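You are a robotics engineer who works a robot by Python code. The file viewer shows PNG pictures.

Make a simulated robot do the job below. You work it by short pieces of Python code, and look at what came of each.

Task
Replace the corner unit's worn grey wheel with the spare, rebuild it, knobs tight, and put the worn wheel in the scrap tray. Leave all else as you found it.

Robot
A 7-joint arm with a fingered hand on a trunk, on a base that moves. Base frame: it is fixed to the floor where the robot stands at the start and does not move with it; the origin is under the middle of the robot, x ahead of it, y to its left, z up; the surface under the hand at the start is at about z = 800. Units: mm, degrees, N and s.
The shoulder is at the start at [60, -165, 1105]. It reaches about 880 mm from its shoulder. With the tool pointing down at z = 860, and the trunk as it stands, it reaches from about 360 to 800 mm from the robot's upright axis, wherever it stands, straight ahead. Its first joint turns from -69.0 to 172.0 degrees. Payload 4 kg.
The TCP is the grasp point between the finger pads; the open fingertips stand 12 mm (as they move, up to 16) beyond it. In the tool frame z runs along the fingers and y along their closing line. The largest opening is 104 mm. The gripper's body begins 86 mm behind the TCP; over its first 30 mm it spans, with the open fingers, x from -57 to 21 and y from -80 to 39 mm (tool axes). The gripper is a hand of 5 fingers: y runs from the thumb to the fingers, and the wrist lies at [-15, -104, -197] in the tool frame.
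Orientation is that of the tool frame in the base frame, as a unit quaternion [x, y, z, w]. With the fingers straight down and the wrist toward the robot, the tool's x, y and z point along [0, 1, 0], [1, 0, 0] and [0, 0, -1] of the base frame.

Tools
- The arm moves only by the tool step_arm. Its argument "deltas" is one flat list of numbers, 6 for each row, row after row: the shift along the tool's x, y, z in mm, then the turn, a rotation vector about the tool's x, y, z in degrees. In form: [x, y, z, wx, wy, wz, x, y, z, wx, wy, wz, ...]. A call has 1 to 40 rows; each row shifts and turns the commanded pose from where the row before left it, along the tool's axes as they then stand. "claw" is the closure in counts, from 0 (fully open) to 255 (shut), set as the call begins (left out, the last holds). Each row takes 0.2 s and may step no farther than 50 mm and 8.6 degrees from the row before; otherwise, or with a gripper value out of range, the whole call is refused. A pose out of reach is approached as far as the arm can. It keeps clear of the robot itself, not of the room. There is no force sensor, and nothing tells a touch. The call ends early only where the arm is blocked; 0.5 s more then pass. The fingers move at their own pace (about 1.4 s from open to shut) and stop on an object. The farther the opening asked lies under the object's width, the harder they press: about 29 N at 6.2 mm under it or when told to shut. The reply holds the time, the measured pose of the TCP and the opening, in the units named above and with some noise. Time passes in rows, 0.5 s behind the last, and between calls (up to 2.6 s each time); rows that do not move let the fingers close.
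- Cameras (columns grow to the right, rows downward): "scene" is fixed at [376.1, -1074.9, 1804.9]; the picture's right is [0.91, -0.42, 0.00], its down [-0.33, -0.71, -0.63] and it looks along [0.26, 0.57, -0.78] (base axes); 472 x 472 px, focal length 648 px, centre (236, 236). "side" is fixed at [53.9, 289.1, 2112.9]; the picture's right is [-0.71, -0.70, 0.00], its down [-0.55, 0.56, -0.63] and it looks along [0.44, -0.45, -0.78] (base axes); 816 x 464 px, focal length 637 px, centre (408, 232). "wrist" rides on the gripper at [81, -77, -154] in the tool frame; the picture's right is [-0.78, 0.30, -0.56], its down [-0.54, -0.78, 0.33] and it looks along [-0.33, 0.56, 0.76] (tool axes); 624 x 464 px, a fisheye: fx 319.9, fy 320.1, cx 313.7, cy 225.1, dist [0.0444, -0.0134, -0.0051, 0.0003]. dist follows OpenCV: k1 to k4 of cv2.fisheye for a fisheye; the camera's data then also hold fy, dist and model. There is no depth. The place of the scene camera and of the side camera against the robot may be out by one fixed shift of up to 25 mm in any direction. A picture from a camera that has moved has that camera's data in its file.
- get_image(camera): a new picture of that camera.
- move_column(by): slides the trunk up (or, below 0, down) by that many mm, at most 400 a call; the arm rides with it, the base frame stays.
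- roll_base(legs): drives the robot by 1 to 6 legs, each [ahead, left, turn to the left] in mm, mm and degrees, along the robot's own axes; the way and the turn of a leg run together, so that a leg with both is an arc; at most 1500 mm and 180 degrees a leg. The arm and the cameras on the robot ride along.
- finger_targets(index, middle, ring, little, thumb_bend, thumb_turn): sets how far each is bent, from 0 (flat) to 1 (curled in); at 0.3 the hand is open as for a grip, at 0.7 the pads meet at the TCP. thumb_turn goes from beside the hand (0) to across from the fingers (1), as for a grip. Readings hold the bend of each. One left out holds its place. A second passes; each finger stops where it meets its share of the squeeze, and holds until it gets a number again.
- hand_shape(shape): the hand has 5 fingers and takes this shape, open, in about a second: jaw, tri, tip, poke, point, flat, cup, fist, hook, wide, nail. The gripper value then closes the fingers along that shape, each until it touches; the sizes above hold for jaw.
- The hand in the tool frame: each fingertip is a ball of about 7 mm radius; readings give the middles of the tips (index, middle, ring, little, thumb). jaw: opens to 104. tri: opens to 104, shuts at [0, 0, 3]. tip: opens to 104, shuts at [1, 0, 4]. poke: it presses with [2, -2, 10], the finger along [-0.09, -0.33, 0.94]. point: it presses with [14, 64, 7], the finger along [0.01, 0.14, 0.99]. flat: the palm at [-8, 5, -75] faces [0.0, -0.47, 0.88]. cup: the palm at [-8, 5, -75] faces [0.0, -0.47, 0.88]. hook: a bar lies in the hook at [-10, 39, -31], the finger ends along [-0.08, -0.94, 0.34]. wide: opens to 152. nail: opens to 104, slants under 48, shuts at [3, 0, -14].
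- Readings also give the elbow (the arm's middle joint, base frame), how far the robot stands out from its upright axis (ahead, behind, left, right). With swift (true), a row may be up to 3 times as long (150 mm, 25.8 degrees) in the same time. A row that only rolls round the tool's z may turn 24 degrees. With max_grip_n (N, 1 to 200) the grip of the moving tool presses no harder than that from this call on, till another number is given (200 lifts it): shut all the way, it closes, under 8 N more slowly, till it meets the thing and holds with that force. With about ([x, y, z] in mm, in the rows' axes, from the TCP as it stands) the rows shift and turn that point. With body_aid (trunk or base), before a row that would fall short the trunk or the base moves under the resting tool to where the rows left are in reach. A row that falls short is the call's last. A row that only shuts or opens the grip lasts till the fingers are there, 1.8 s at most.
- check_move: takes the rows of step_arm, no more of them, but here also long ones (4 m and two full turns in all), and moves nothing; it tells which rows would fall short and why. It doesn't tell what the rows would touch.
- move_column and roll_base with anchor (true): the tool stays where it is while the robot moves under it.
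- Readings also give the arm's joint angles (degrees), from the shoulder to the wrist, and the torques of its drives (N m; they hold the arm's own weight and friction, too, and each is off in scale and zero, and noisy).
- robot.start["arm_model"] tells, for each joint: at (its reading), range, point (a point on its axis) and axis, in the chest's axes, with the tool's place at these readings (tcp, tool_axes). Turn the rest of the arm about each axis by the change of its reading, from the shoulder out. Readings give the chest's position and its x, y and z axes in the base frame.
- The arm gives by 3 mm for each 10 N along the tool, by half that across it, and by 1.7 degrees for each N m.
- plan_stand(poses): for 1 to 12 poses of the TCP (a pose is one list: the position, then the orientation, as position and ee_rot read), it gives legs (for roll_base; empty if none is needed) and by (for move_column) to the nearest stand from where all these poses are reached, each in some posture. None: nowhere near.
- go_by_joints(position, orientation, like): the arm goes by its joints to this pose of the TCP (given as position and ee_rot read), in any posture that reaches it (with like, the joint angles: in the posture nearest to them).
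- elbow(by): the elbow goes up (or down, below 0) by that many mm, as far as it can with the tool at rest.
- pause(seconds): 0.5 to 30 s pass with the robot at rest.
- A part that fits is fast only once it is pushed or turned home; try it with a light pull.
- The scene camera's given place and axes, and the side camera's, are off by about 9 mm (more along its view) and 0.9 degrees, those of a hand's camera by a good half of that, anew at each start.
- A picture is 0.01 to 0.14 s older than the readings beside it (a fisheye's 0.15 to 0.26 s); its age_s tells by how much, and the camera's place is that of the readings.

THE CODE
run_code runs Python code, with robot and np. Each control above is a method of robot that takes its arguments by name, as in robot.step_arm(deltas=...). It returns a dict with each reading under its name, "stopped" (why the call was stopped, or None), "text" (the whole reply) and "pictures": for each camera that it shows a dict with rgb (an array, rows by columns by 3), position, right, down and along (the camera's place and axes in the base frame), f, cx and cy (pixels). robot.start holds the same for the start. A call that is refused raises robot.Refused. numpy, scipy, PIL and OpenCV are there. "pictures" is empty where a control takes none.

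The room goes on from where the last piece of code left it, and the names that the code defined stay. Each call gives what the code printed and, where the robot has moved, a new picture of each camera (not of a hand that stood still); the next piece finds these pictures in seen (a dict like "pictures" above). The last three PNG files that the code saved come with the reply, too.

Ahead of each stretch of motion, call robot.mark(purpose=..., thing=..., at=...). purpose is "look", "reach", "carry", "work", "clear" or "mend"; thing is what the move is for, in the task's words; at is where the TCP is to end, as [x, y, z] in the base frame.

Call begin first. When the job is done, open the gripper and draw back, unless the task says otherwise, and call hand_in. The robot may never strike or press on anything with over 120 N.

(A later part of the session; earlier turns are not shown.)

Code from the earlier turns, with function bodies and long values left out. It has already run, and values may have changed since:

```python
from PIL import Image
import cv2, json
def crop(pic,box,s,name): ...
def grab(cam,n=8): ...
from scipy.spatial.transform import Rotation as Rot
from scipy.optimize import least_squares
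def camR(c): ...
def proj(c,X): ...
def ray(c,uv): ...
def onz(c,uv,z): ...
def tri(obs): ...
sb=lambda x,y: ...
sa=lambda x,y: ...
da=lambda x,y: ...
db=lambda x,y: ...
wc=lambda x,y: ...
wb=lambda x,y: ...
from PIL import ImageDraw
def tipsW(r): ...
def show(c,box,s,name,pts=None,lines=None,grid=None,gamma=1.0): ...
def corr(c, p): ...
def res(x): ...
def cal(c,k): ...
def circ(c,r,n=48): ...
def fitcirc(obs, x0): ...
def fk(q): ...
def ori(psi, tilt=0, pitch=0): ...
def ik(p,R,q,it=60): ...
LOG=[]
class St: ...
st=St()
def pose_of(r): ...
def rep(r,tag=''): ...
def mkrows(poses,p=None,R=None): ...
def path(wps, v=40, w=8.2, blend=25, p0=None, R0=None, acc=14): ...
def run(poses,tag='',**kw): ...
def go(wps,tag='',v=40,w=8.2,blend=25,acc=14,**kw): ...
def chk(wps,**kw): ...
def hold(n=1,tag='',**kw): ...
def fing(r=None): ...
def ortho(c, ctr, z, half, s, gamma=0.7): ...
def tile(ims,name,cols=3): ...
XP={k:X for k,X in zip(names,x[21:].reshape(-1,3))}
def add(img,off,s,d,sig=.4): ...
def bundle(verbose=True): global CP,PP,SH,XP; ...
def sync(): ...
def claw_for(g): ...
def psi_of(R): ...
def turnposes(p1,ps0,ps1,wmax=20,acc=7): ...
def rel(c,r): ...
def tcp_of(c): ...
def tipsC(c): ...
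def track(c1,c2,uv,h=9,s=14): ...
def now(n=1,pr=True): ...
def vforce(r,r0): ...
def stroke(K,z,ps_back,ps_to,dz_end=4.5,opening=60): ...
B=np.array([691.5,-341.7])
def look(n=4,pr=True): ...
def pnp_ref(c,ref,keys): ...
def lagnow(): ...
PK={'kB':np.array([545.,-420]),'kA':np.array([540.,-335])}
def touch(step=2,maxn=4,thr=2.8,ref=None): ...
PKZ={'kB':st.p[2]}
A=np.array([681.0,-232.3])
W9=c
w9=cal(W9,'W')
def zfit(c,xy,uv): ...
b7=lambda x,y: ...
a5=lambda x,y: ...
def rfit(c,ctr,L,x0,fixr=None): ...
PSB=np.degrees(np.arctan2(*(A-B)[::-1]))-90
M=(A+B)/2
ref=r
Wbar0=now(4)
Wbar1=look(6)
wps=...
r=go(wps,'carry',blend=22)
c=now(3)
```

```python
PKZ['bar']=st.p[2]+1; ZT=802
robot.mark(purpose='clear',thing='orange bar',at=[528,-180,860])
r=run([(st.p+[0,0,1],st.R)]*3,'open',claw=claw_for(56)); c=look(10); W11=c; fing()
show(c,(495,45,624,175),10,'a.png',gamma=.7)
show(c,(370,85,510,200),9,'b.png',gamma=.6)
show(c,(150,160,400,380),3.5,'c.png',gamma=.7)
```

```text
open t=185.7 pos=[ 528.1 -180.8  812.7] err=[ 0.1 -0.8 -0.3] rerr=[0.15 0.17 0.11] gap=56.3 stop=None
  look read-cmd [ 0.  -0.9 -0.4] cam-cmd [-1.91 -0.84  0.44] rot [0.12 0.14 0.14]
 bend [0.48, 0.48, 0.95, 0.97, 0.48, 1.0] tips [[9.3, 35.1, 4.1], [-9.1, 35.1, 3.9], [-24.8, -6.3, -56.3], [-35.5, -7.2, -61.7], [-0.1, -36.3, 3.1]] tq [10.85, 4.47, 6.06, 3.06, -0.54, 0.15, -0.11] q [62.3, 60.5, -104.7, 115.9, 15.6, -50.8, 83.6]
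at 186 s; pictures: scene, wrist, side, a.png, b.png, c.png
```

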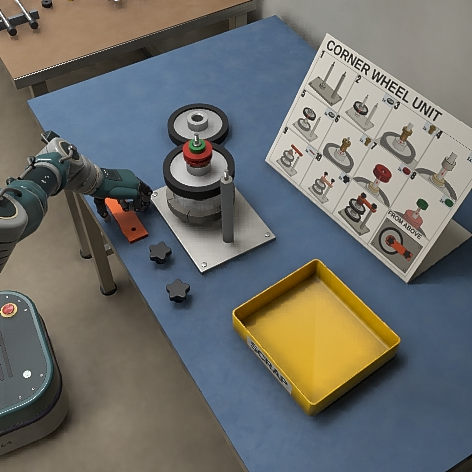

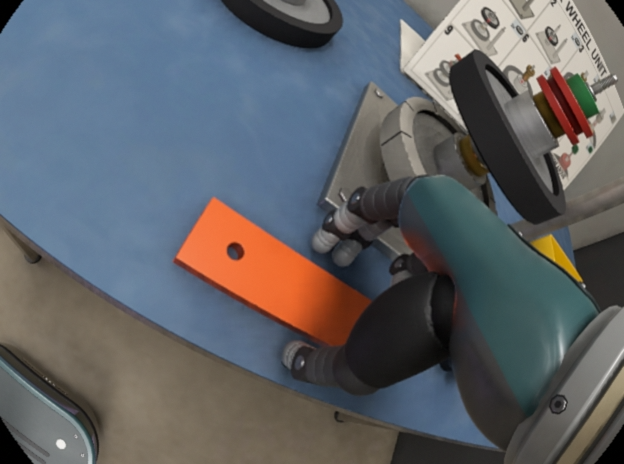

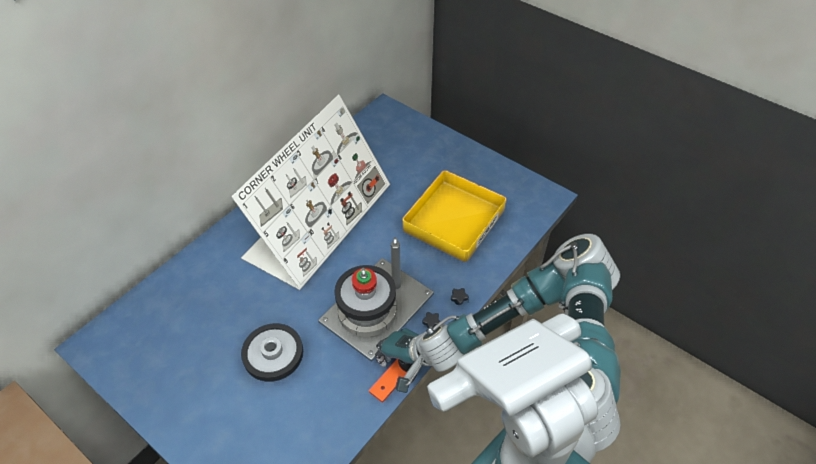

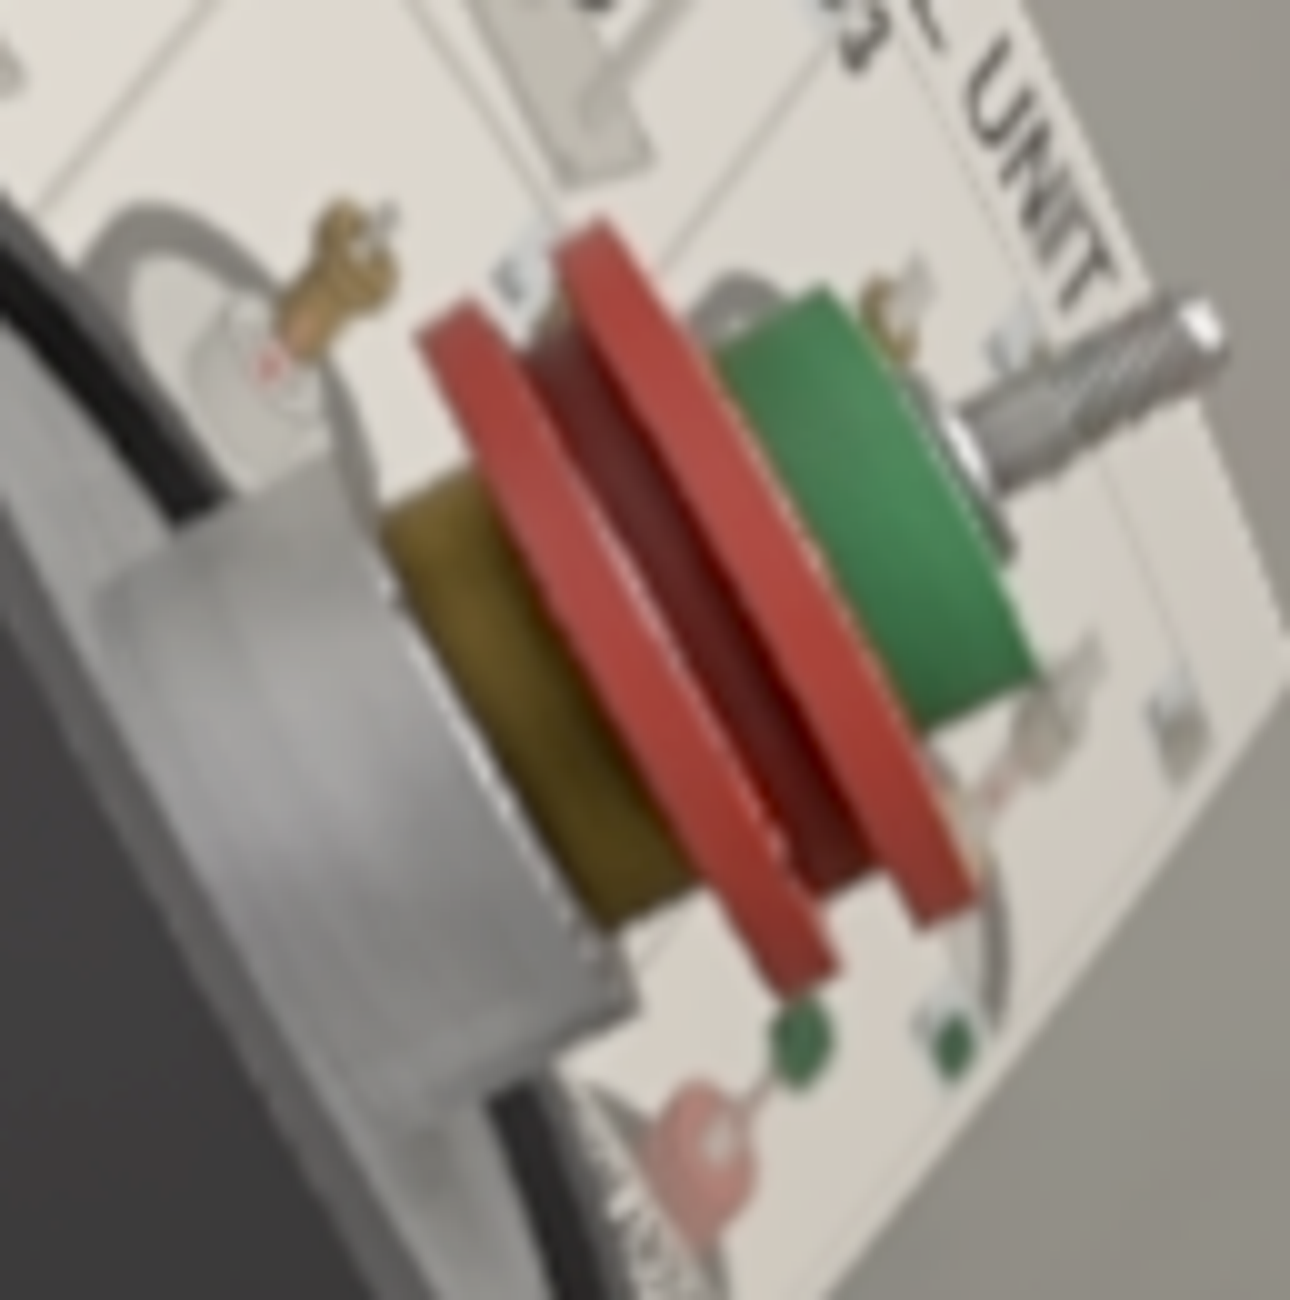

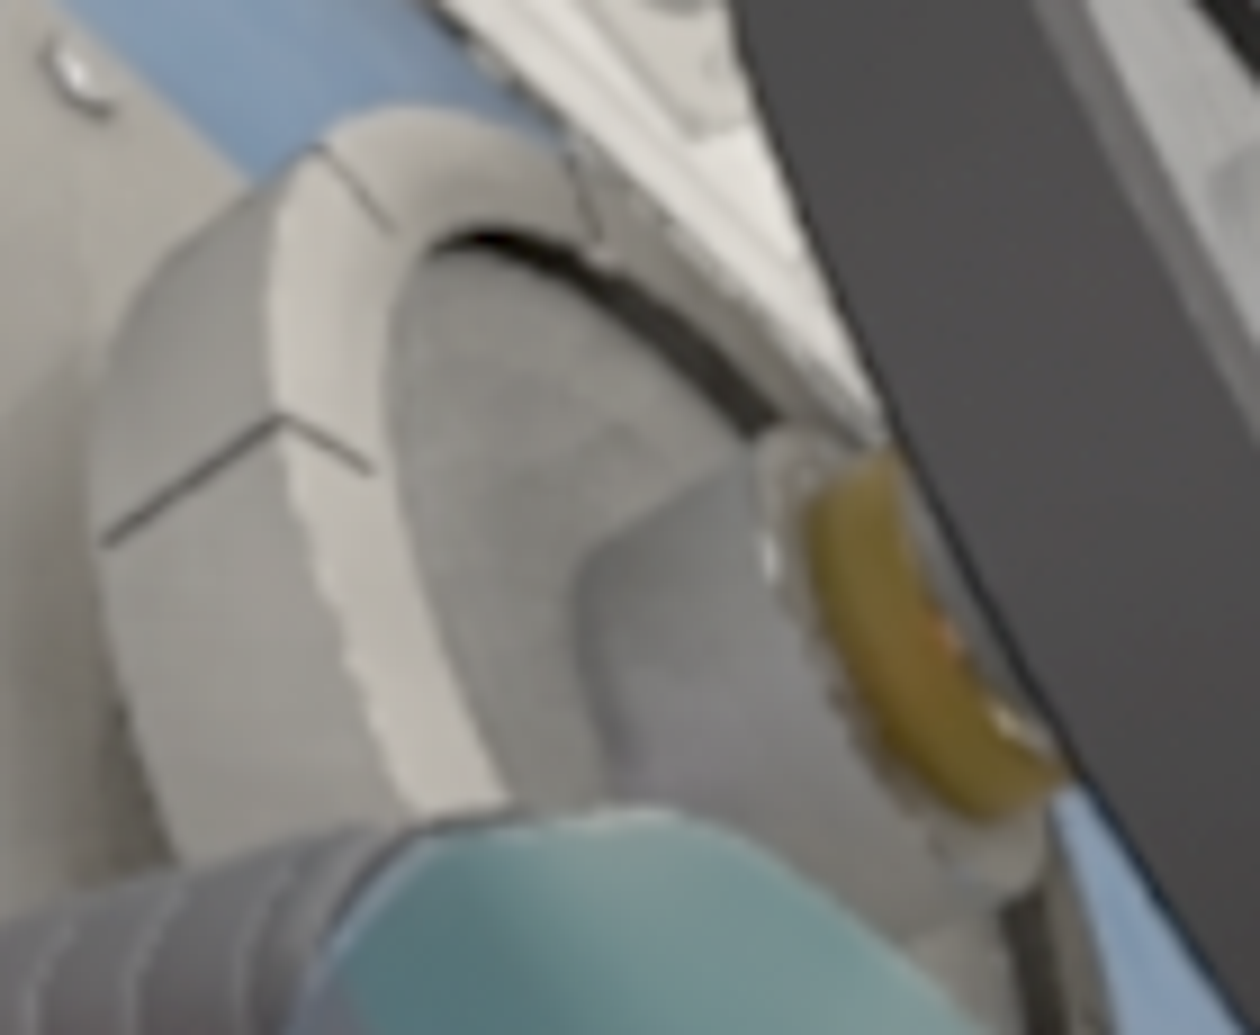

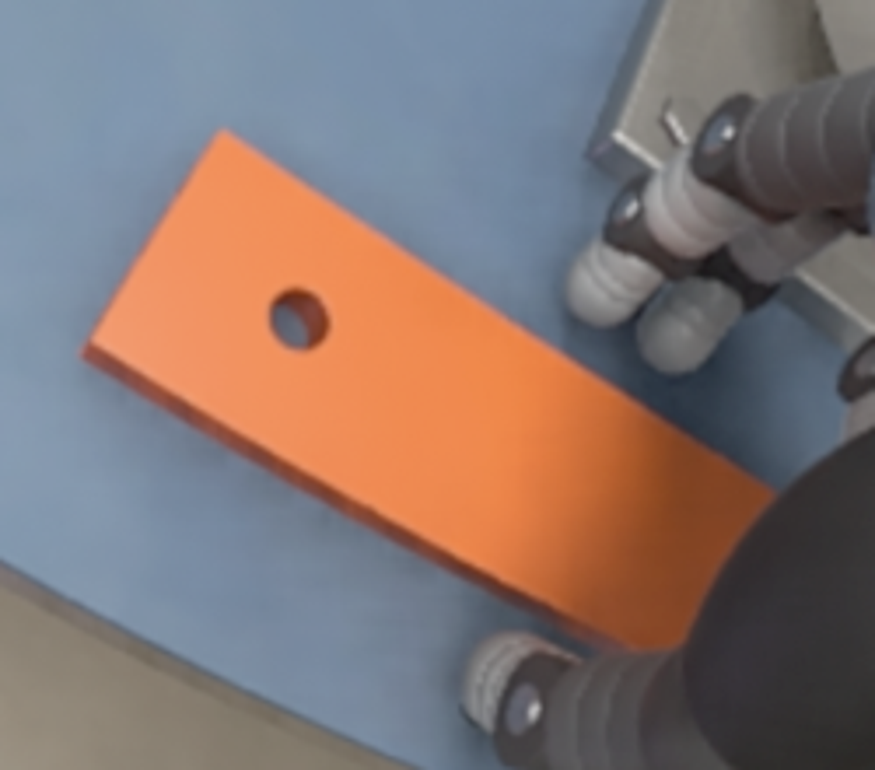

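```python
def gray(c):
    return (c['f32'] if 'f32' in c else c['rgb'].astype(np.float32))
def edgepts(c,X,Tn,rng=4,thr=6):
    # X: model points, Tn: 3D tangents; search along the picture normal for the strongest colour step
    from scipy.ndimage import map_coordinates,gaussian_filter1d
    uv=proj(c,X); t=proj(c,X+Tn*.5)-uv; t/=np.linalg.norm(t,axis=1)[:,None]+1e-9; n=np.c_[-t[:,1],t[:,0]]
    s=np.arange(-rng-1.5,rng+1.51,.25); G=np.sqrt(gray(c)*255); prof=0
    for o in(-1,0,1):
        Pq=uv[:,None,:]+n[:,None,:]*s[None,:,None]+t[:,None,:]*o-.5
        prof=prof+np.stack([map_coordinates(G[...,k],[Pq[...,1],Pq[...,0]],order=1,mode='nearest') for k in range(3)],-1)/3
    g=np.linalg.norm(gaussian_filter1d(prof,2,axis=1,order=1),axis=2)*4/1.73
    g[:,:6]=0;g[:,-6:]=0; j=g.argmax(1); i=np.arange(len(X)); a,b,d=g[i,j-1],g[i,j],g[i,np.minimum(j+1,len(s)-1)]
    off=s[j]+.25*.5*(a-d)/np.minimum(a-2*b+d,-1e-6)
    ok=(b>thr)&(j>6)&(j<len(s)-7)&(uv[:,0]>4)&(uv[:,0]<G.shape[1]-4)&(uv[:,1]>4)&(uv[:,1]<G.shape[0]-4)
    return uv+n*off[:,None],n,ok
def shifted(c,d):
    q=dict(c); q['position']=np.asarray(c['position'])+d; return q
def locate(c,pts,pr=True):
    # pts: {name or xyz: uv}; camera shift that fits known points; returns the located camera
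    w=cal(c,'W'); L=[(XP[k] if isinstance(k,str) else np.array(k),np.array(uv,float)) for k,uv in pts.items()]
    s=least_squares(lambda p:np.r_[np.ravel([proj(shifted(w,p),X)[0]-uv for X,uv in L])/.4,p/1.5],np.zeros(3),loss='soft_l1')
    q=shifted(w,s.x); q['tcp']=tcp_of(c)[0]+s.x; q['R']=tcp_of(c)[1]
    if pr: print('  locate shift',s.x,'res',(s.fun[:-3]*.4).round(1),'tcp',q['tcp'])
    return q
def elev(c,ctr,z0,z1,half,s,gamma=.7,grid=10):
    d=ctr-c['position'][:2]; d/=np.linalg.norm(d); u=np.array([d[1],-d[0]])
    W_=int(2*half*s);H_=int((z1-z0)*s); a=(np.arange(W_)+.5)/s-half; zz=z1-(np.arange(H_)+.5)/s
    aa,z_=np.meshgrid(a,zz); X=np.c_[ctr[0]+aa.ravel()*u[0],ctr[1]+aa.ravel()*u[1],z_.ravel()]
    uv=(proj(c,X)-.5).astype(np.float32).reshape(H_,W_,2); im=cv2.remap(gray(c),uv[...,0],uv[...,1],cv2.INTER_CUBIC)
    im=Image.fromarray((255*(np.clip(im,0,255)/255)**gamma).astype(np.uint8)); dr=ImageDraw.Draw(im)
    for z in np.arange(np.ceil(z0/grid)*grid,z1,grid):
        y=(z1-z)*s; dr.line([0,y,14,y],fill=(0,255,0)); dr.line([W_/2-4,y,W_/2+4,y],fill=(0,255,0)); dr.text((16,y-5),str(int(z)),fill=(0,120,0))
    for x_ in np.arange(-(half//grid)*grid,half,grid): dr.line([(x_+half)*s,0,(x_+half)*s,12],fill=(0,255,0))
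    return im
w11=locate(W11,{'sFL':(370+80/9,85+70/9),'cNL':(150+612/3.5,160+135/3.5),'sNL':(150+682/3.5,160+118/3.5)})
elev(w11,A,820,1015,75,7).save('a.png')
```

```text
locate shift [ 1.27 -1.65  0.39] res [-0.3 -0.   0.8 -0.4 -0.2  0.6] tcp [ 527.36 -182.48  813.82]
at 186 s; pictures: a.png
```

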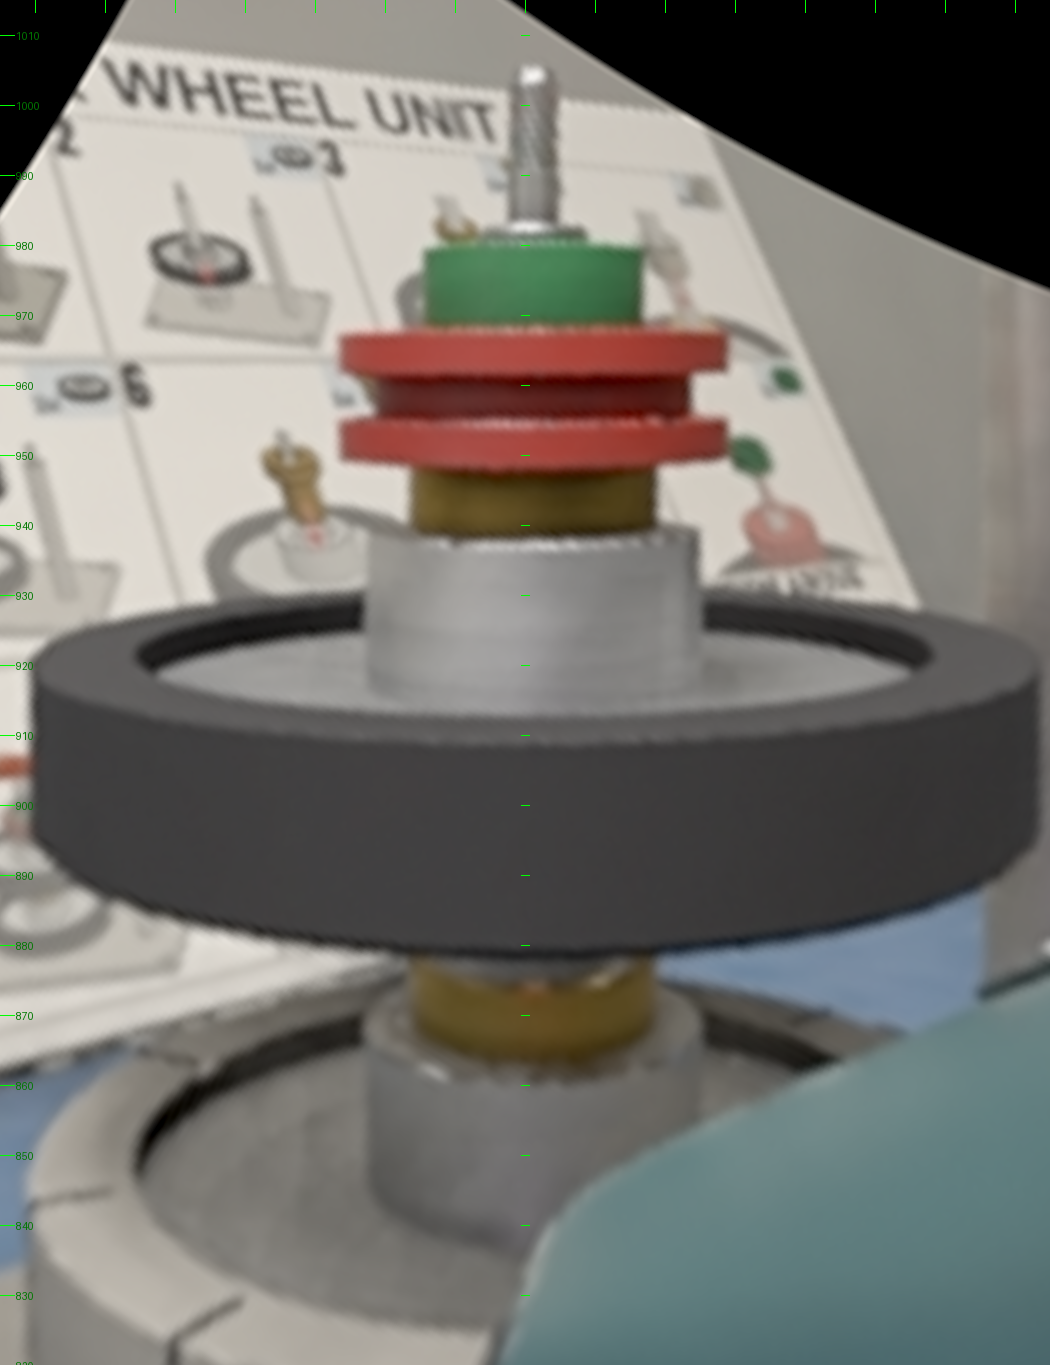

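```python
PK.update(green=np.array([535.,25]),red=np.array([540.,-52]),upper=np.array([590.,150]),worn=np.array([760.,150]),spacer=np.array([645.,-55]))
robot.mark(purpose='reach',thing='green spacer',at=[*A,978.5])
wps=[(st.p+[0,0,45],ori(PSB),25),(np.r_[550,-195,1045],ori(3)),(np.r_[A,1045],ori(0)),(np.r_[A,1000],ori(0),20),(np.r_[A,979],ori(0),10)]
r=go(wps,'toGreen',blend=22,max_grip_n=10); c=look(6); W12=c; fing()
show(cal(c,'W'),(100,130,400,430),4,'a.png',[XP[k] for k in XP if k[0] in 'sc']+list(tipsC(c))+[np.r_[A,1003.5],np.r_[B,1003.5]],lines=[circ(np.r_[A,979],16),circ(np.r_[A,967],28)],gamma=.8)
```

```text
toGreen t=189.8 pos=[ 678.9 -232.1  976.4] err=[-2.1  0.2 -2.6] rerr=[0.   0.32 0.16] gap=56.3 stop=None
  look read-cmd [-2.   0.1 -2.3] cam-cmd [-2.27  0.17 -0.72] rot [-0.18  0.35  0.27]
 bend [0.48, 0.48, 0.95, 0.97, 0.48, 1.0] tips [[9.3, 35.1, 4.1], [-9.1, 35.1, 3.9], [-24.8, -6.3, -56.3], [-35.5, -7.2, -61.7], [-0.1, -36.3, 3.1]] tq [15.38, 1.95, 8.42, 0.57, -0.39, 0.54, -0.14] q [83.9, 57.8, -95.5, 99.6, 55.3, -55.0, 54.1]
at 190 s; pictures: scene, wrist, side, a.png
```

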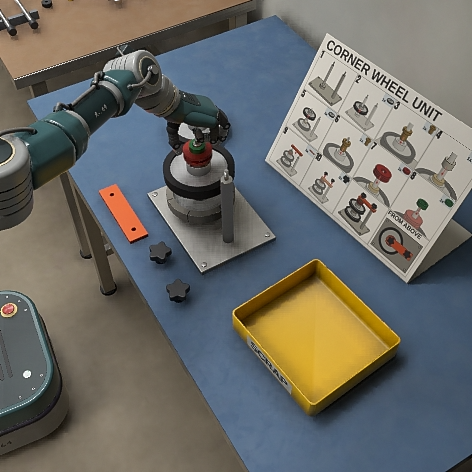

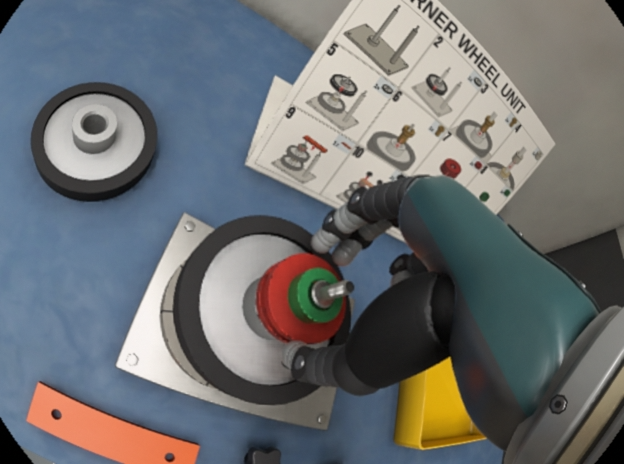

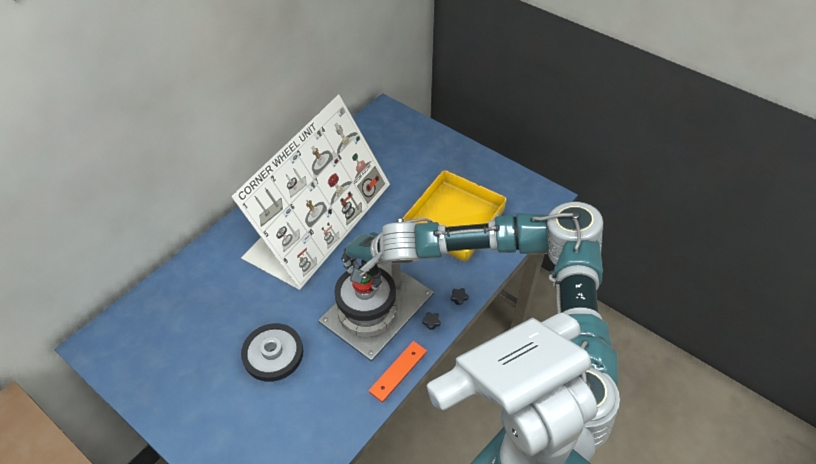

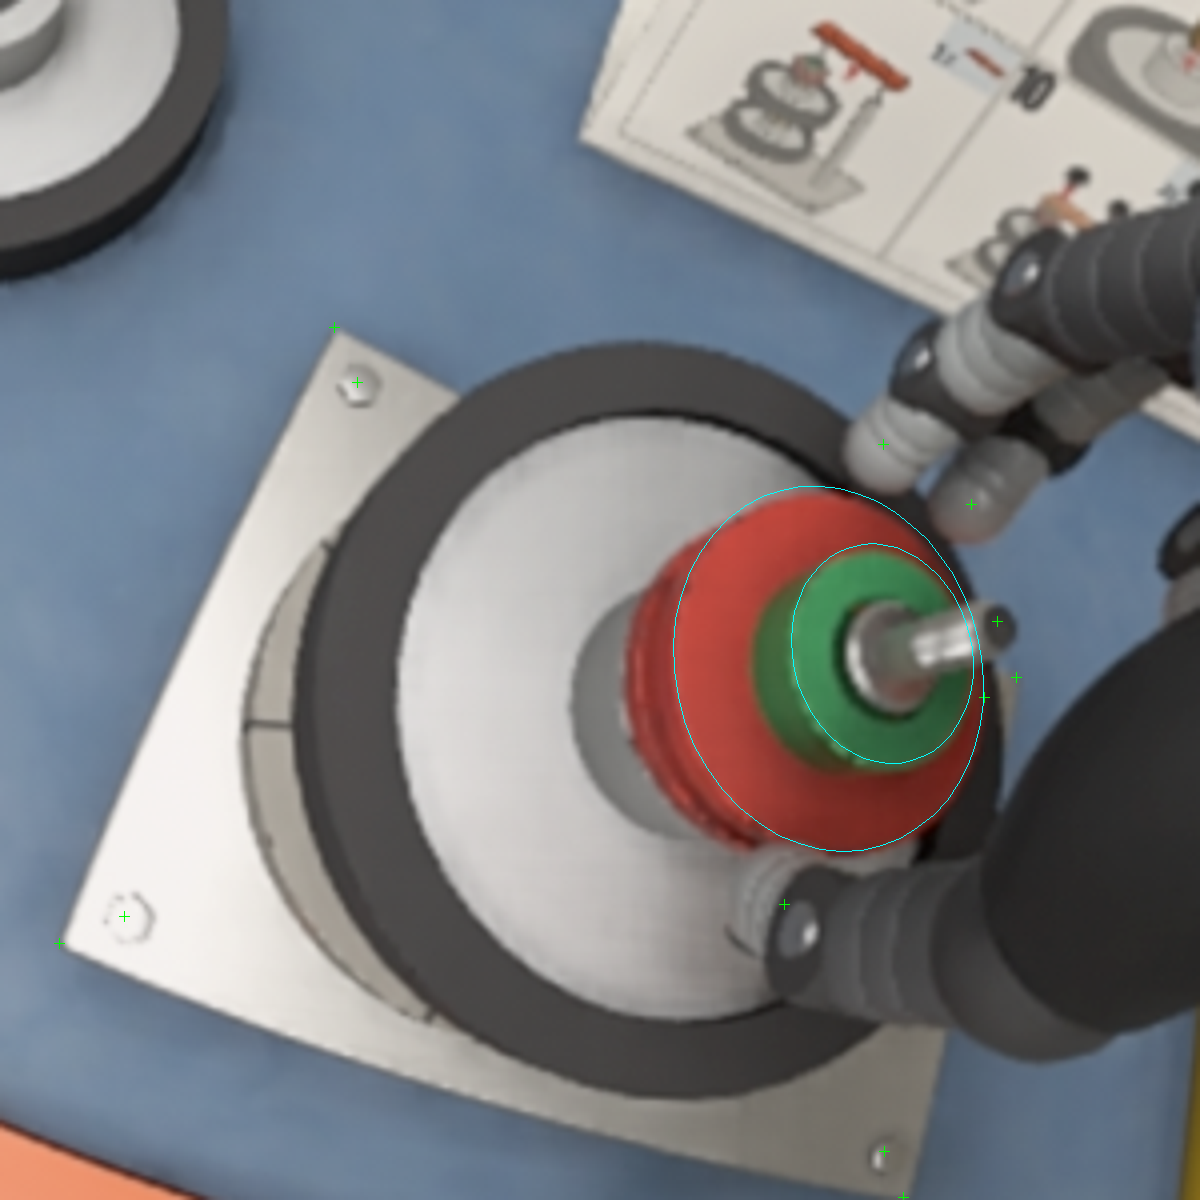

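```python
XP['studA']=np.r_[A,1003.5]; XP['studB']=np.r_[B,1003.5]
def cr(off,s,**k): return {a:np.array(off)+np.array(b)/s for a,b in k.items()}
w12=locate(W12,cr((100,130),4,cFL=(335,329),sFL=(358,385),cNL=(62,942),sNL=(130,917),sNR=(886,1158),studA=(995,627)))
def fitc(c,ctr,rs,rng=3,arcs=None,fitz=False,pr=True,it=3):
    # rs: list of (z, r, a0, a1) circles with a common axis; fit the axis (and a common dz)
    p=np.r_[ctr[:2],0.]
    for k in range(it):
        E=[]
        for z,r_,*ar in rs:
            t=np.radians(np.linspace(*(ar or(0,360)),60,endpoint=False)); X=np.c_[p[0]+r_*np.cos(t),p[1]+r_*np.sin(t),0*t+z+p[2]]; Tn=np.c_[-np.sin(t),np.cos(t),0*t]
            uv,n,ok=edgepts(c,X,Tn,rng if k==0 else 2); E.append((X[ok]-p,uv[ok],n[ok]))
        X=np.vstack([e[0] for e in E]);uv=np.vstack([e[1] for e in E]);n=np.vstack([e[2] for e in E])
        f=lambda q:((proj(c,X+np.r_[q[:2],q[2] if fitz else 0])-uv)*n).sum(1)
        s=least_squares(f,p,loss='cauchy',f_scale=.4); p=s.x.copy(); p[2]*=fitz
    if pr: print('  fitc',p,'n',len(X),'med',np.median(np.abs(s.fun)).round(2))
    return p
fitc(w12,A,[(979,15.8)]); fitc(w12,A,[(967,27.7)]); fitc(w12,A,[(920,56)]); fitc(w12,A,[(920,70.5)]); fitc(w12,A,[(982,7.5)])
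print('spare'); fitc(w12,XP['spare'],[(826,70.5,-90,90),(822,56,-90,90),(826,56,100,260)],rng=4)
print(st.p,st.r['position'])
```

```text
locate shift [0.05 0.67 1.06] res [ 0.2  0.3  0.1  0.1 -0.1  0.6 -0.8  0.1 -0.4 -1.4  0.2 -0.4] tcp [ 678.78 -231.46  979.34]
  fitc [ 680.08 -232.25    0.  ] n 56 med 0.41
  fitc [ 680.28 -232.12    0.  ] n 49 med 0.63
  fitc [ 680.66 -232.94    0.  ] n 45 med 0.36
  fitc [ 681.4  -233.65    0.  ] n 47 med 0.32
  fitc [ 679.47 -231.51    0.  ] n 51 med 0.46
spare
  fitc [763.13 -12.34   0.  ] n 162 med 0.54
[ 681.  -232.3  979. ] [679.0, -232.2, 976.7]
at 190 s; pictures: none, as the robot has not moved
```

```python
A=np.array([680.6,-232.4])
st.p=np.array([678.8,-231.8,978.2]); st.R=Rot.from_rotvec(np.radians([0,.25,.2])).as_matrix()@st.R
r=run([(np.r_[A,978.7],ori(0))],'centre'); r=hold(1,'grip',claw=255,max_grip_n=10); fing(); Wg0=now(4); ref=r
robot.mark(purpose='carry',thing='green spacer',at=[535,25,814])
r=go([(np.r_[A,1024],ori(0),12)],'lift',acc=5); fing(); Wg1=look(6)
tile([show(k,(240,220,390,370),5,'a.png',gamma=.7) for k in(Wg0,Wg1)],'a.png')
```

```text
centre t=190.8 pos=[ 681.5 -232.1  978.1] err=[ 0.9  0.3 -0.6] rerr=[-0.24 -0.24 -0.32] gap=56.3 stop=None
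grip t=192.6 pos=[ 681.4 -231.8  978. ] err=[ 0.8  0.6 -0.7] rerr=[-0.24 -0.24 -0.32] gap=24.3 stop=None
 bend [0.62, 0.62, 0.97, 0.98, 0.59, 1.0] tips [[8.9, 17.7, 4.4], [-9.0, 18.3, 3.1], [-24.8, -7.2, -58.0], [-36.2, -7.6, -64.3], [0.3, -22.8, 2.9]] tq [15.04, 1.58, 8.19, 0.78, -0.53, 0.39, -0.13] q [83.9, 57.7, -95.4, 99.6, 54.6, -55.3, 54.8]
  true [ 680.97 -232.05  980.09] true-cmd [0.37 0.35 1.39] rot [-0.24 -0.03 -0.37]
lift t=194.2 pos=[ 681.5 -233.3 1024.8] err=[ 0.9 -0.9  0.8] rerr=[-0.24 -0.24 -0.32] gap=23.7 stop=None
 bend [0.62, 0.62, 1.0, 1.0, 0.59, 1.0] tips [[8.9, 17.7, 4.4], [-8.8, 17.7, 4.1], [-24.8, -5.2, -64.5], [-37.0, -5.9, -70.9], [0.3, -22.8, 2.9]] tq [15.41, 0.8, 8.42, 0.68, -0.43, 0.52, -0.15] q [89.7, 58.6, -95.0, 100.9, 60.0, -59.3, 51.9]
  look read-cmd [ 0.9 -0.8  0.8] cam-cmd [-0.06 -1.55  2.33] rot [-0.27 -0.1  -0.16]
at 195 s; pictures: scene, wrist, side, a.png
```

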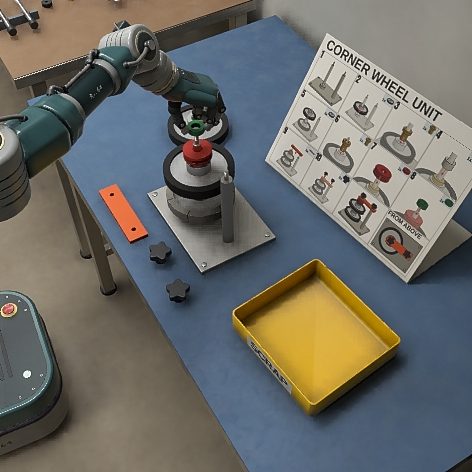

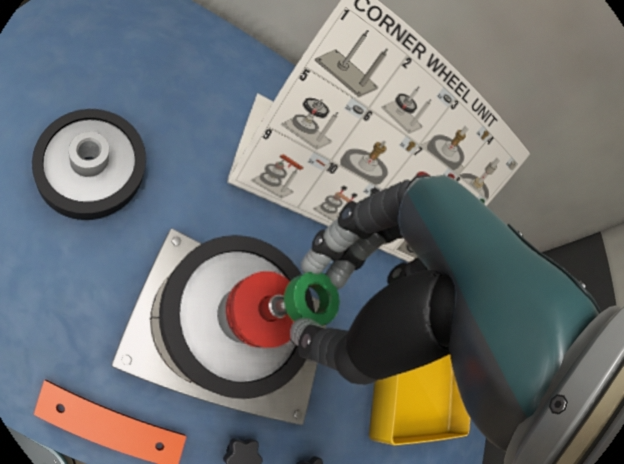

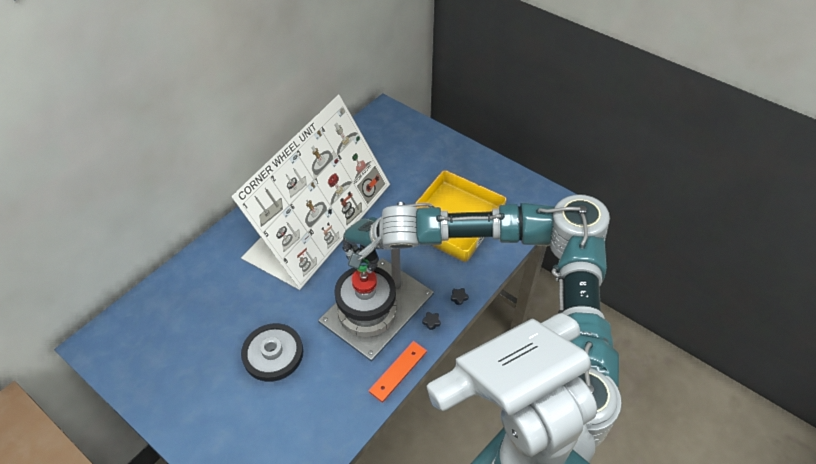

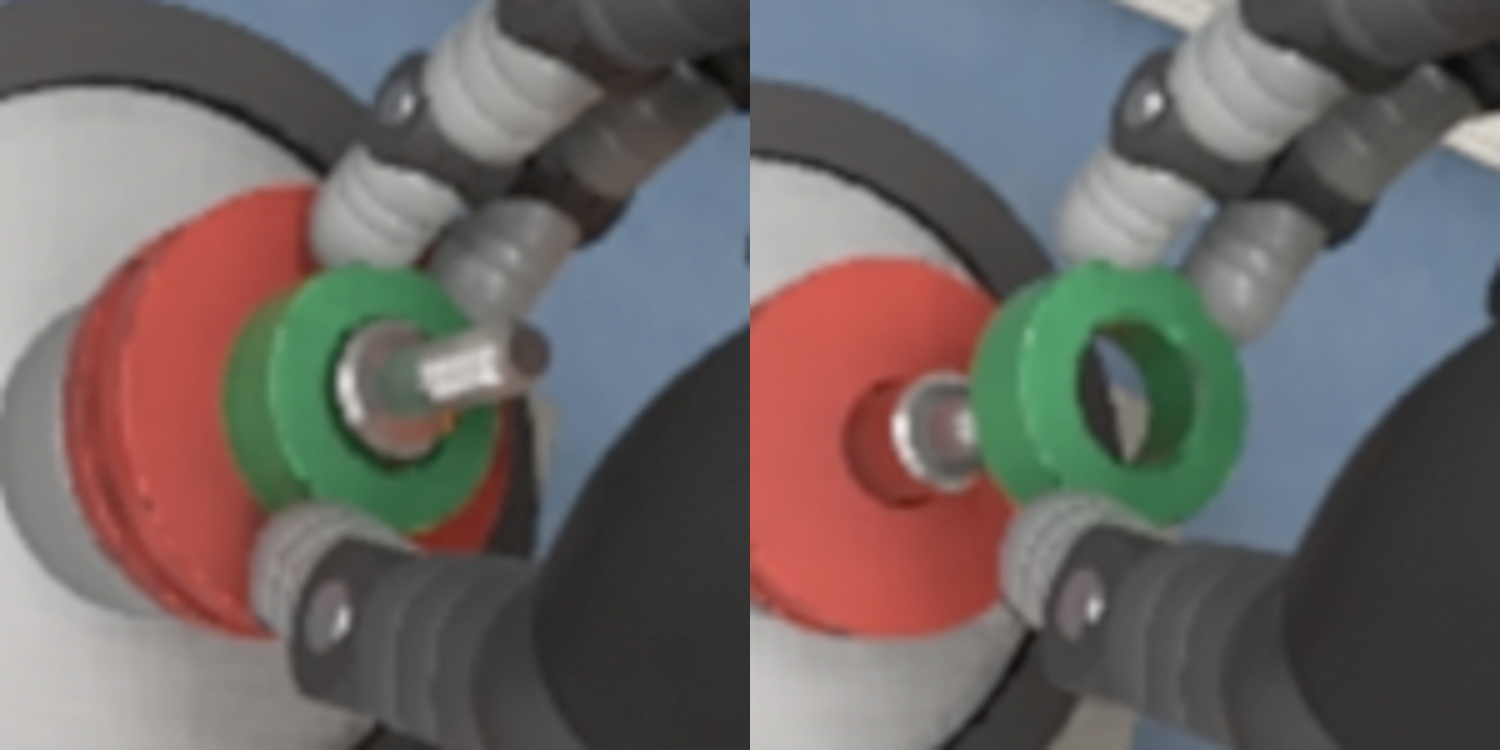

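```python
def setdown(xy,z,R,via=(),tag='carry',hi=1030,n=3,**kw):
    wps=list(via)+[(np.r_[xy,z+28],R),(np.r_[xy,z+1],R,12)]
    r=go(wps,tag,blend=22,**kw); t=touch(1.5,n); fing(); return t
setdown(PK['green'],814.5,ori(0),via=[(np.r_[A+[-20,35],1030],ori(0)),(np.r_[PK['green']+[15,-30],960],ori(0))]); PKZ['green']=st.p[2]+1
robot.mark(purpose='clear',thing='green spacer',at=[535,25,850])
r=run([(st.p+[0,0,1],st.R)]*3,'open',claw=claw_for(54)); Wgp=now(4)
show(Wgp,(240,220,390,370),4,'a.png',gamma=.7)
```

```text
carry t=198.2 pos=[537.1  25.7 816.1] err=[2.1 0.7 0.6] rerr=[-0.24 -0.24 -0.16] gap=22.2 stop=None
touch t=198.8 pos=[539.4  24.1 814.9] err=[ 4.4 -0.9  0.9] rerr=[-0.24 -0.24 -0.32] gap=22.2 stop=None
   f [-0.61 -0.03  0.4 ]
touch t=199.3 pos=[539.6  24.2 813.2] err=[ 4.6 -0.8  0.7] rerr=[-0.24 -0.24 -0.32] gap=22.3 stop=None
   f [-0.82 -0.41  0.25]
touch t=199.9 pos=[536.9  25.2 813.1] err=[1.9 0.2 2.1] rerr=[-0.16 -0.32 -0.32] gap=22.8 stop=None
   f [-1.38 -1.05 -2.17]
 bend [0.62, 0.62, 1.0, 1.0, 0.6, 1.0] tips [[8.9, 17.7, 4.4], [-8.5, 17.1, 4.2], [-24.8, -5.2, -64.5], [-37.0, -5.9, -70.9], [0.4, -21.6, 3.0]] tq [12.83, 1.02, 5.03, 3.21, -0.37, -0.05, -0.11] q [65.7, 24.6, -107.5, 106.7, 20.8, -76.4, 101.8]
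open t=201.6 pos=[538.5  24.2 814.2] err=[ 3.5 -0.8  2.2] rerr=[-0.24 -0.24 -0.32] gap=54.3 stop=None
  true [537.22  23.82 814.68] true-cmd [ 2.22 -1.18  2.68] rot [-0.25 -0.09 -0.3 ]
at 202 s; pictures: scene, wrist, side, a.png
```

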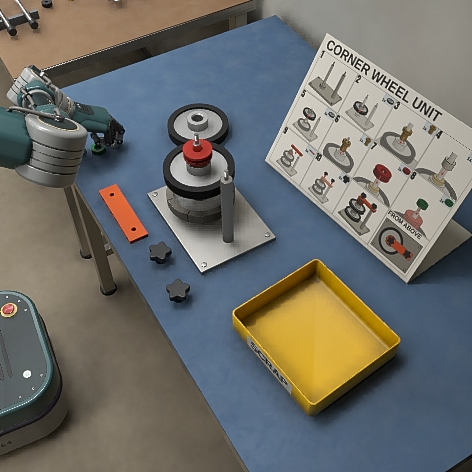

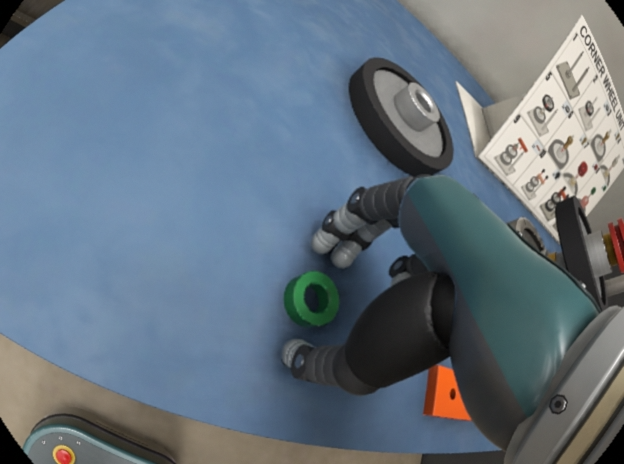

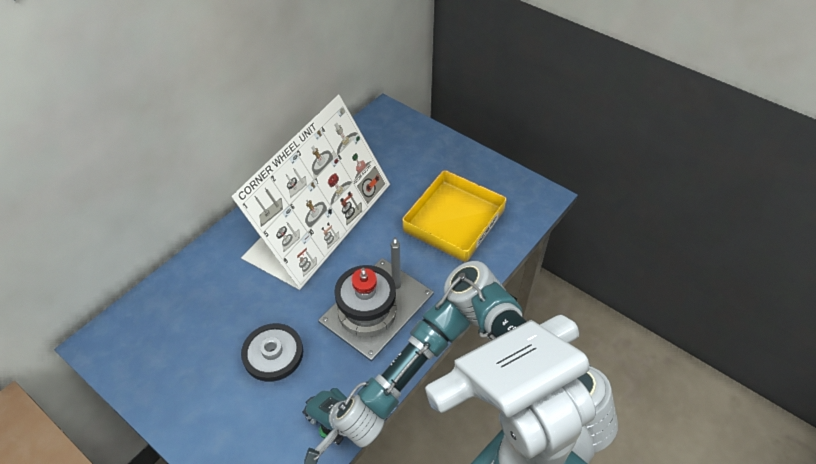

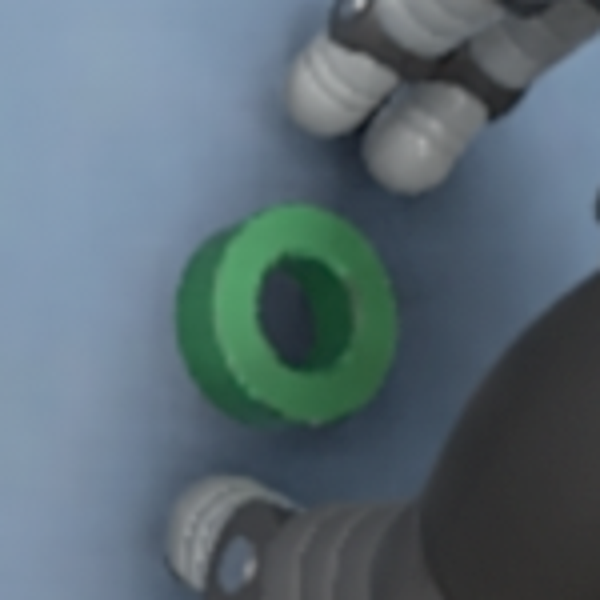

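```python
# bring all logged commanded poses into the present chain
def lastbefore(t): return max(i for i,l in enumerate(LOG) if l[1]<=t)
CORR=[(8.8,[-3.1,-.5,-1.9],[0,0,0]),(13.0,[1,1,2.3],[0,0,0]),(94.2,[1.5,.7,0],[0,0,0]),(165.8,[-1.5,1.3,-1.7],[0,0,-.35]),(175.2,[.3,-1.8,-.6],[0,0,-.2]),(180.0,[.6,1,0],[0,0,0]),(190.4,[-2.2,.5,-.8],[0,.25,.2])]
LOG[:]=[list(l) for l in LOG]; orig=[l[4].copy() for l in LOG]
def applyG(upto,at,d,w):
    Rc=Rot.from_rotvec(np.radians(w)).as_matrix()
    for l in LOG[:upto+1]: l[4]=Rc@(l[4]-at)+at+d; l[5]=Rc@l[5]
for t,d,w in CORR:
    i=lastbefore(t); applyG(i,orig[i],np.array(d),w)
FREE=('preB','down','back','lift','carry','toA','centre','up','toBar','toGreen','open','reach','hover')
def recal(apply=True,last=60,pr=True):
    L=[l for l in LOG if l[0] in FREE][-last:]; at=st.p.copy()
    def f(x):
        Rc=Rot.from_rotvec(np.radians(x[3:])).as_matrix()
        return np.ravel([np.r_[(Rc@(l[4]-at)+at+x[:3]-l[2])/1.2,np.degrees(Rot.from_matrix(Rc@l[5]@l[3].T).as_rotvec())/.2] for l in L])
    s=least_squares(f,np.zeros(6),loss='soft_l1'); x=s.x; e=s.fun.reshape(-1,6)*[1.2,1.2,1.2,.2,.2,.2]
    if pr: print('recal',x,'sd',e.std(0),len(L))
    if apply:
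        LOG[:]=[list(l) for l in LOG]; applyG(len(LOG),at,x[:3],x[3:]); st.p=st.p+x[:3]; st.R=Rot.from_rotvec(np.radians(x[3:])).as_matrix()@st.R
    return L,e
L,e=recal(False)
for l,k in zip(L,e): print(l[0],l[1],l[4].round(0),-k)
```

```text
recal [ 2.94 -0.51  1.    0.03 -0.22 -0.05] sd [0.86 0.68 1.36 0.15 0.14 0.21] 33
preB 8.8 [ 687. -339. 1055.] [-1.87 -1.05 -0.58  0.09 -0.02  0.43]
down 10.0 [ 692. -340. 1016.] [-0.27 -0.41  0.72  0.09 -0.02  0.43]
back 22.0 [ 691. -341. 1015.] [-0.04  0.85 -0.18 -0.05 -0.14  0.44]
back 32.6 [ 691. -341. 1016.] [ 0.16 -0.55  0.52 -0.02 -0.03  0.08]
back 42.8 [ 691. -341. 1017.] [ 0.86  0.36 -0.06 -0.14 -0.   -0.03]
back 52.4 [ 691. -341. 1018.] [ 1.66 -0.14  3.1  -0.08 -0.25  0.11]
back 62.4 [ 691. -341. 1018.] [-0.14  1.16  1.4   0.12  0.04 -0.15]
back 72.5 [ 691. -341. 1019.] [ 1.06 -0.04  0.93  0.17 -0.2   0.08]
lift 80.3 [ 691. -341. 1059.] [ 0.24 -0.23  0.12 -0.15  0.08  0.06]
carry 84.4 [ 543. -418.  839.] [0.51 0.14 0.18 0.38 0.05 0.4 ]
open 89.8 [ 543. -418.  823.] [-0.28 -0.56  0.58 -0.19  0.13 -0.08]
toA 93.6 [ 681. -231. 1015.] [ 0.79  1.58  0.87 -0.15  0.08  0.17]
centre 94.7 [ 679. -232. 1015.] [ 1.    0.67  0.87 -0.03  0.08  0.17]
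back 104.7 [ 679. -232. 1016.] [ 0.5  -0.73  1.78 -0.15 -0.14  0.08]
back 114.5 [ 679. -232. 1016.] [-0.4  -0.23  1.63  0.09 -0.04 -0.15]
back 123.9 [ 679. -232. 1017.] [ 0.59 -0.43  1.38  0.21  0.06 -0.04]
back 134.1 [ 679. -232. 1018.] [-0.81 -1.03  0.63 -0.02 -0.03  0.19]
back 143.9 [ 679. -232. 1019.] [-0.41 -1.03  0.68  0.1   0.07 -0.04]
back 154.1 [ 679. -232. 1019.] [-0.31 -0.53  0.43 -0.11  0.32  0.08]
lift 160.9 [ 679. -232. 1030.] [ 1.59 -0.22 -0.97  0.09 -0.01 -0.41]
carry 165.8 [ 537. -334.  827.] [-1.28  0.89 -1.56 -0.11 -0.27 -0.08]
open 168.0 [ 537. -334.  825.] [ 0.22  0.49 -2.06  0.06 -0.27 -0.08]
up 171.4 [ 540. -338.  865.] [ 0.6   0.11 -0.16  0.06 -0.11  0.05]
toBar 174.6 [ 685. -287.  992.] [-0.66 -1.   -1.8   0.05  0.05 -0.32]
centre 175.6 [ 685. -285.  992.] [ 0.04  0.31 -1.4   0.13  0.14 -0.04]
lift 179.3 [ 685. -285. 1020.] [ 0.02  0.42 -1.2   0.13  0.14 -0.04]
carry 183.1 [ 525. -180.  815.] [-0.24  0.03 -2.14  0.13  0.14 -0.04]
open 185.7 [ 525. -180.  813.] [ 0.46 -0.27 -1.04  0.13  0.14 -0.04]
toGreen 189.8 [ 679. -232.  978.] [-1.97  0.41 -3.23 -0.03  0.29  0.02]
centre 190.8 [ 681. -232.  979.] [-1.16  1.02 -2.04 -0.27 -0.02 -0.27]
lift 194.2 [ 681. -232. 1024.] [-0.99 -0.16 -0.64 -0.27 -0.02 -0.27]
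carry 198.2 [535.  25. 816.] [-0.83  1.21 -0.4  -0.27 -0.02 -0.11]
open 201.6 [535.  25. 812.] [ 0.56 -0.29  1.2  -0.27 -0.02 -0.27]
at 202 s; pictures: none, as the robot has not moved
```

```python
recal(True,last=14)
robot.mark(purpose='reach',thing='red pulley',at=[*A,962])
wps=[(st.p+[0,0,40],ori(0),25),(np.r_[570,-40,1035],ori(0)),(np.r_[A,1040],ori(0)),(np.r_[A,990],ori(0),22),(np.r_[A,962],ori(0),12)]
r=go(wps,'reach',blend=22,claw=claw_for(76)); c=look(6); W13=c; fing()
def overlay(c,box,s,name,lines=None,gamma=.8,extra=()):
    return show(c,box,s,name,[XP[k] for k in XP if k[0] in 'sc']+list(extra),lines=lines,gamma=gamma)
overlay(cal(c,'W'),(100,150,400,450),4,'a.png',[circ(np.r_[A,967],27.7),circ(np.r_[A,982],7.5)],extra=tipsC(c))
```

```text
recal [ 3.12 -0.14 -0.21  0.04 -0.2  -0.16] sd [0.93 0.57 1.01 0.16 0.15 0.14] 14
reach t=205.6 pos=[ 681.2 -231.8  962.8] err=[0.6 0.6 0.8] rerr=[-0.08 -0.08 -0.16] gap=77.0 stop=None
  look read-cmd [0.4 0.3 0.9] cam-cmd [1.64 0.53 1.21] rot [-0.06 -0.1  -0.08]
 bend [0.41, 0.41, 0.95, 0.96, 0.4, 0.99] tips [[8.1, 45.0, 4.4], [-7.5, 44.8, 3.6], [-25.0, -7.3, -56.0], [-37.4, -8.2, -61.6], [-1.5, -45.7, 3.4]] tq [15.22, 1.67, 8.06, 0.76, -0.49, 0.47, -0.13] q [82.9, 57.3, -96.3, 98.8, 53.5, -53.6, 55.5]
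at 206 s; pictures: scene, wrist, side, a.png
```

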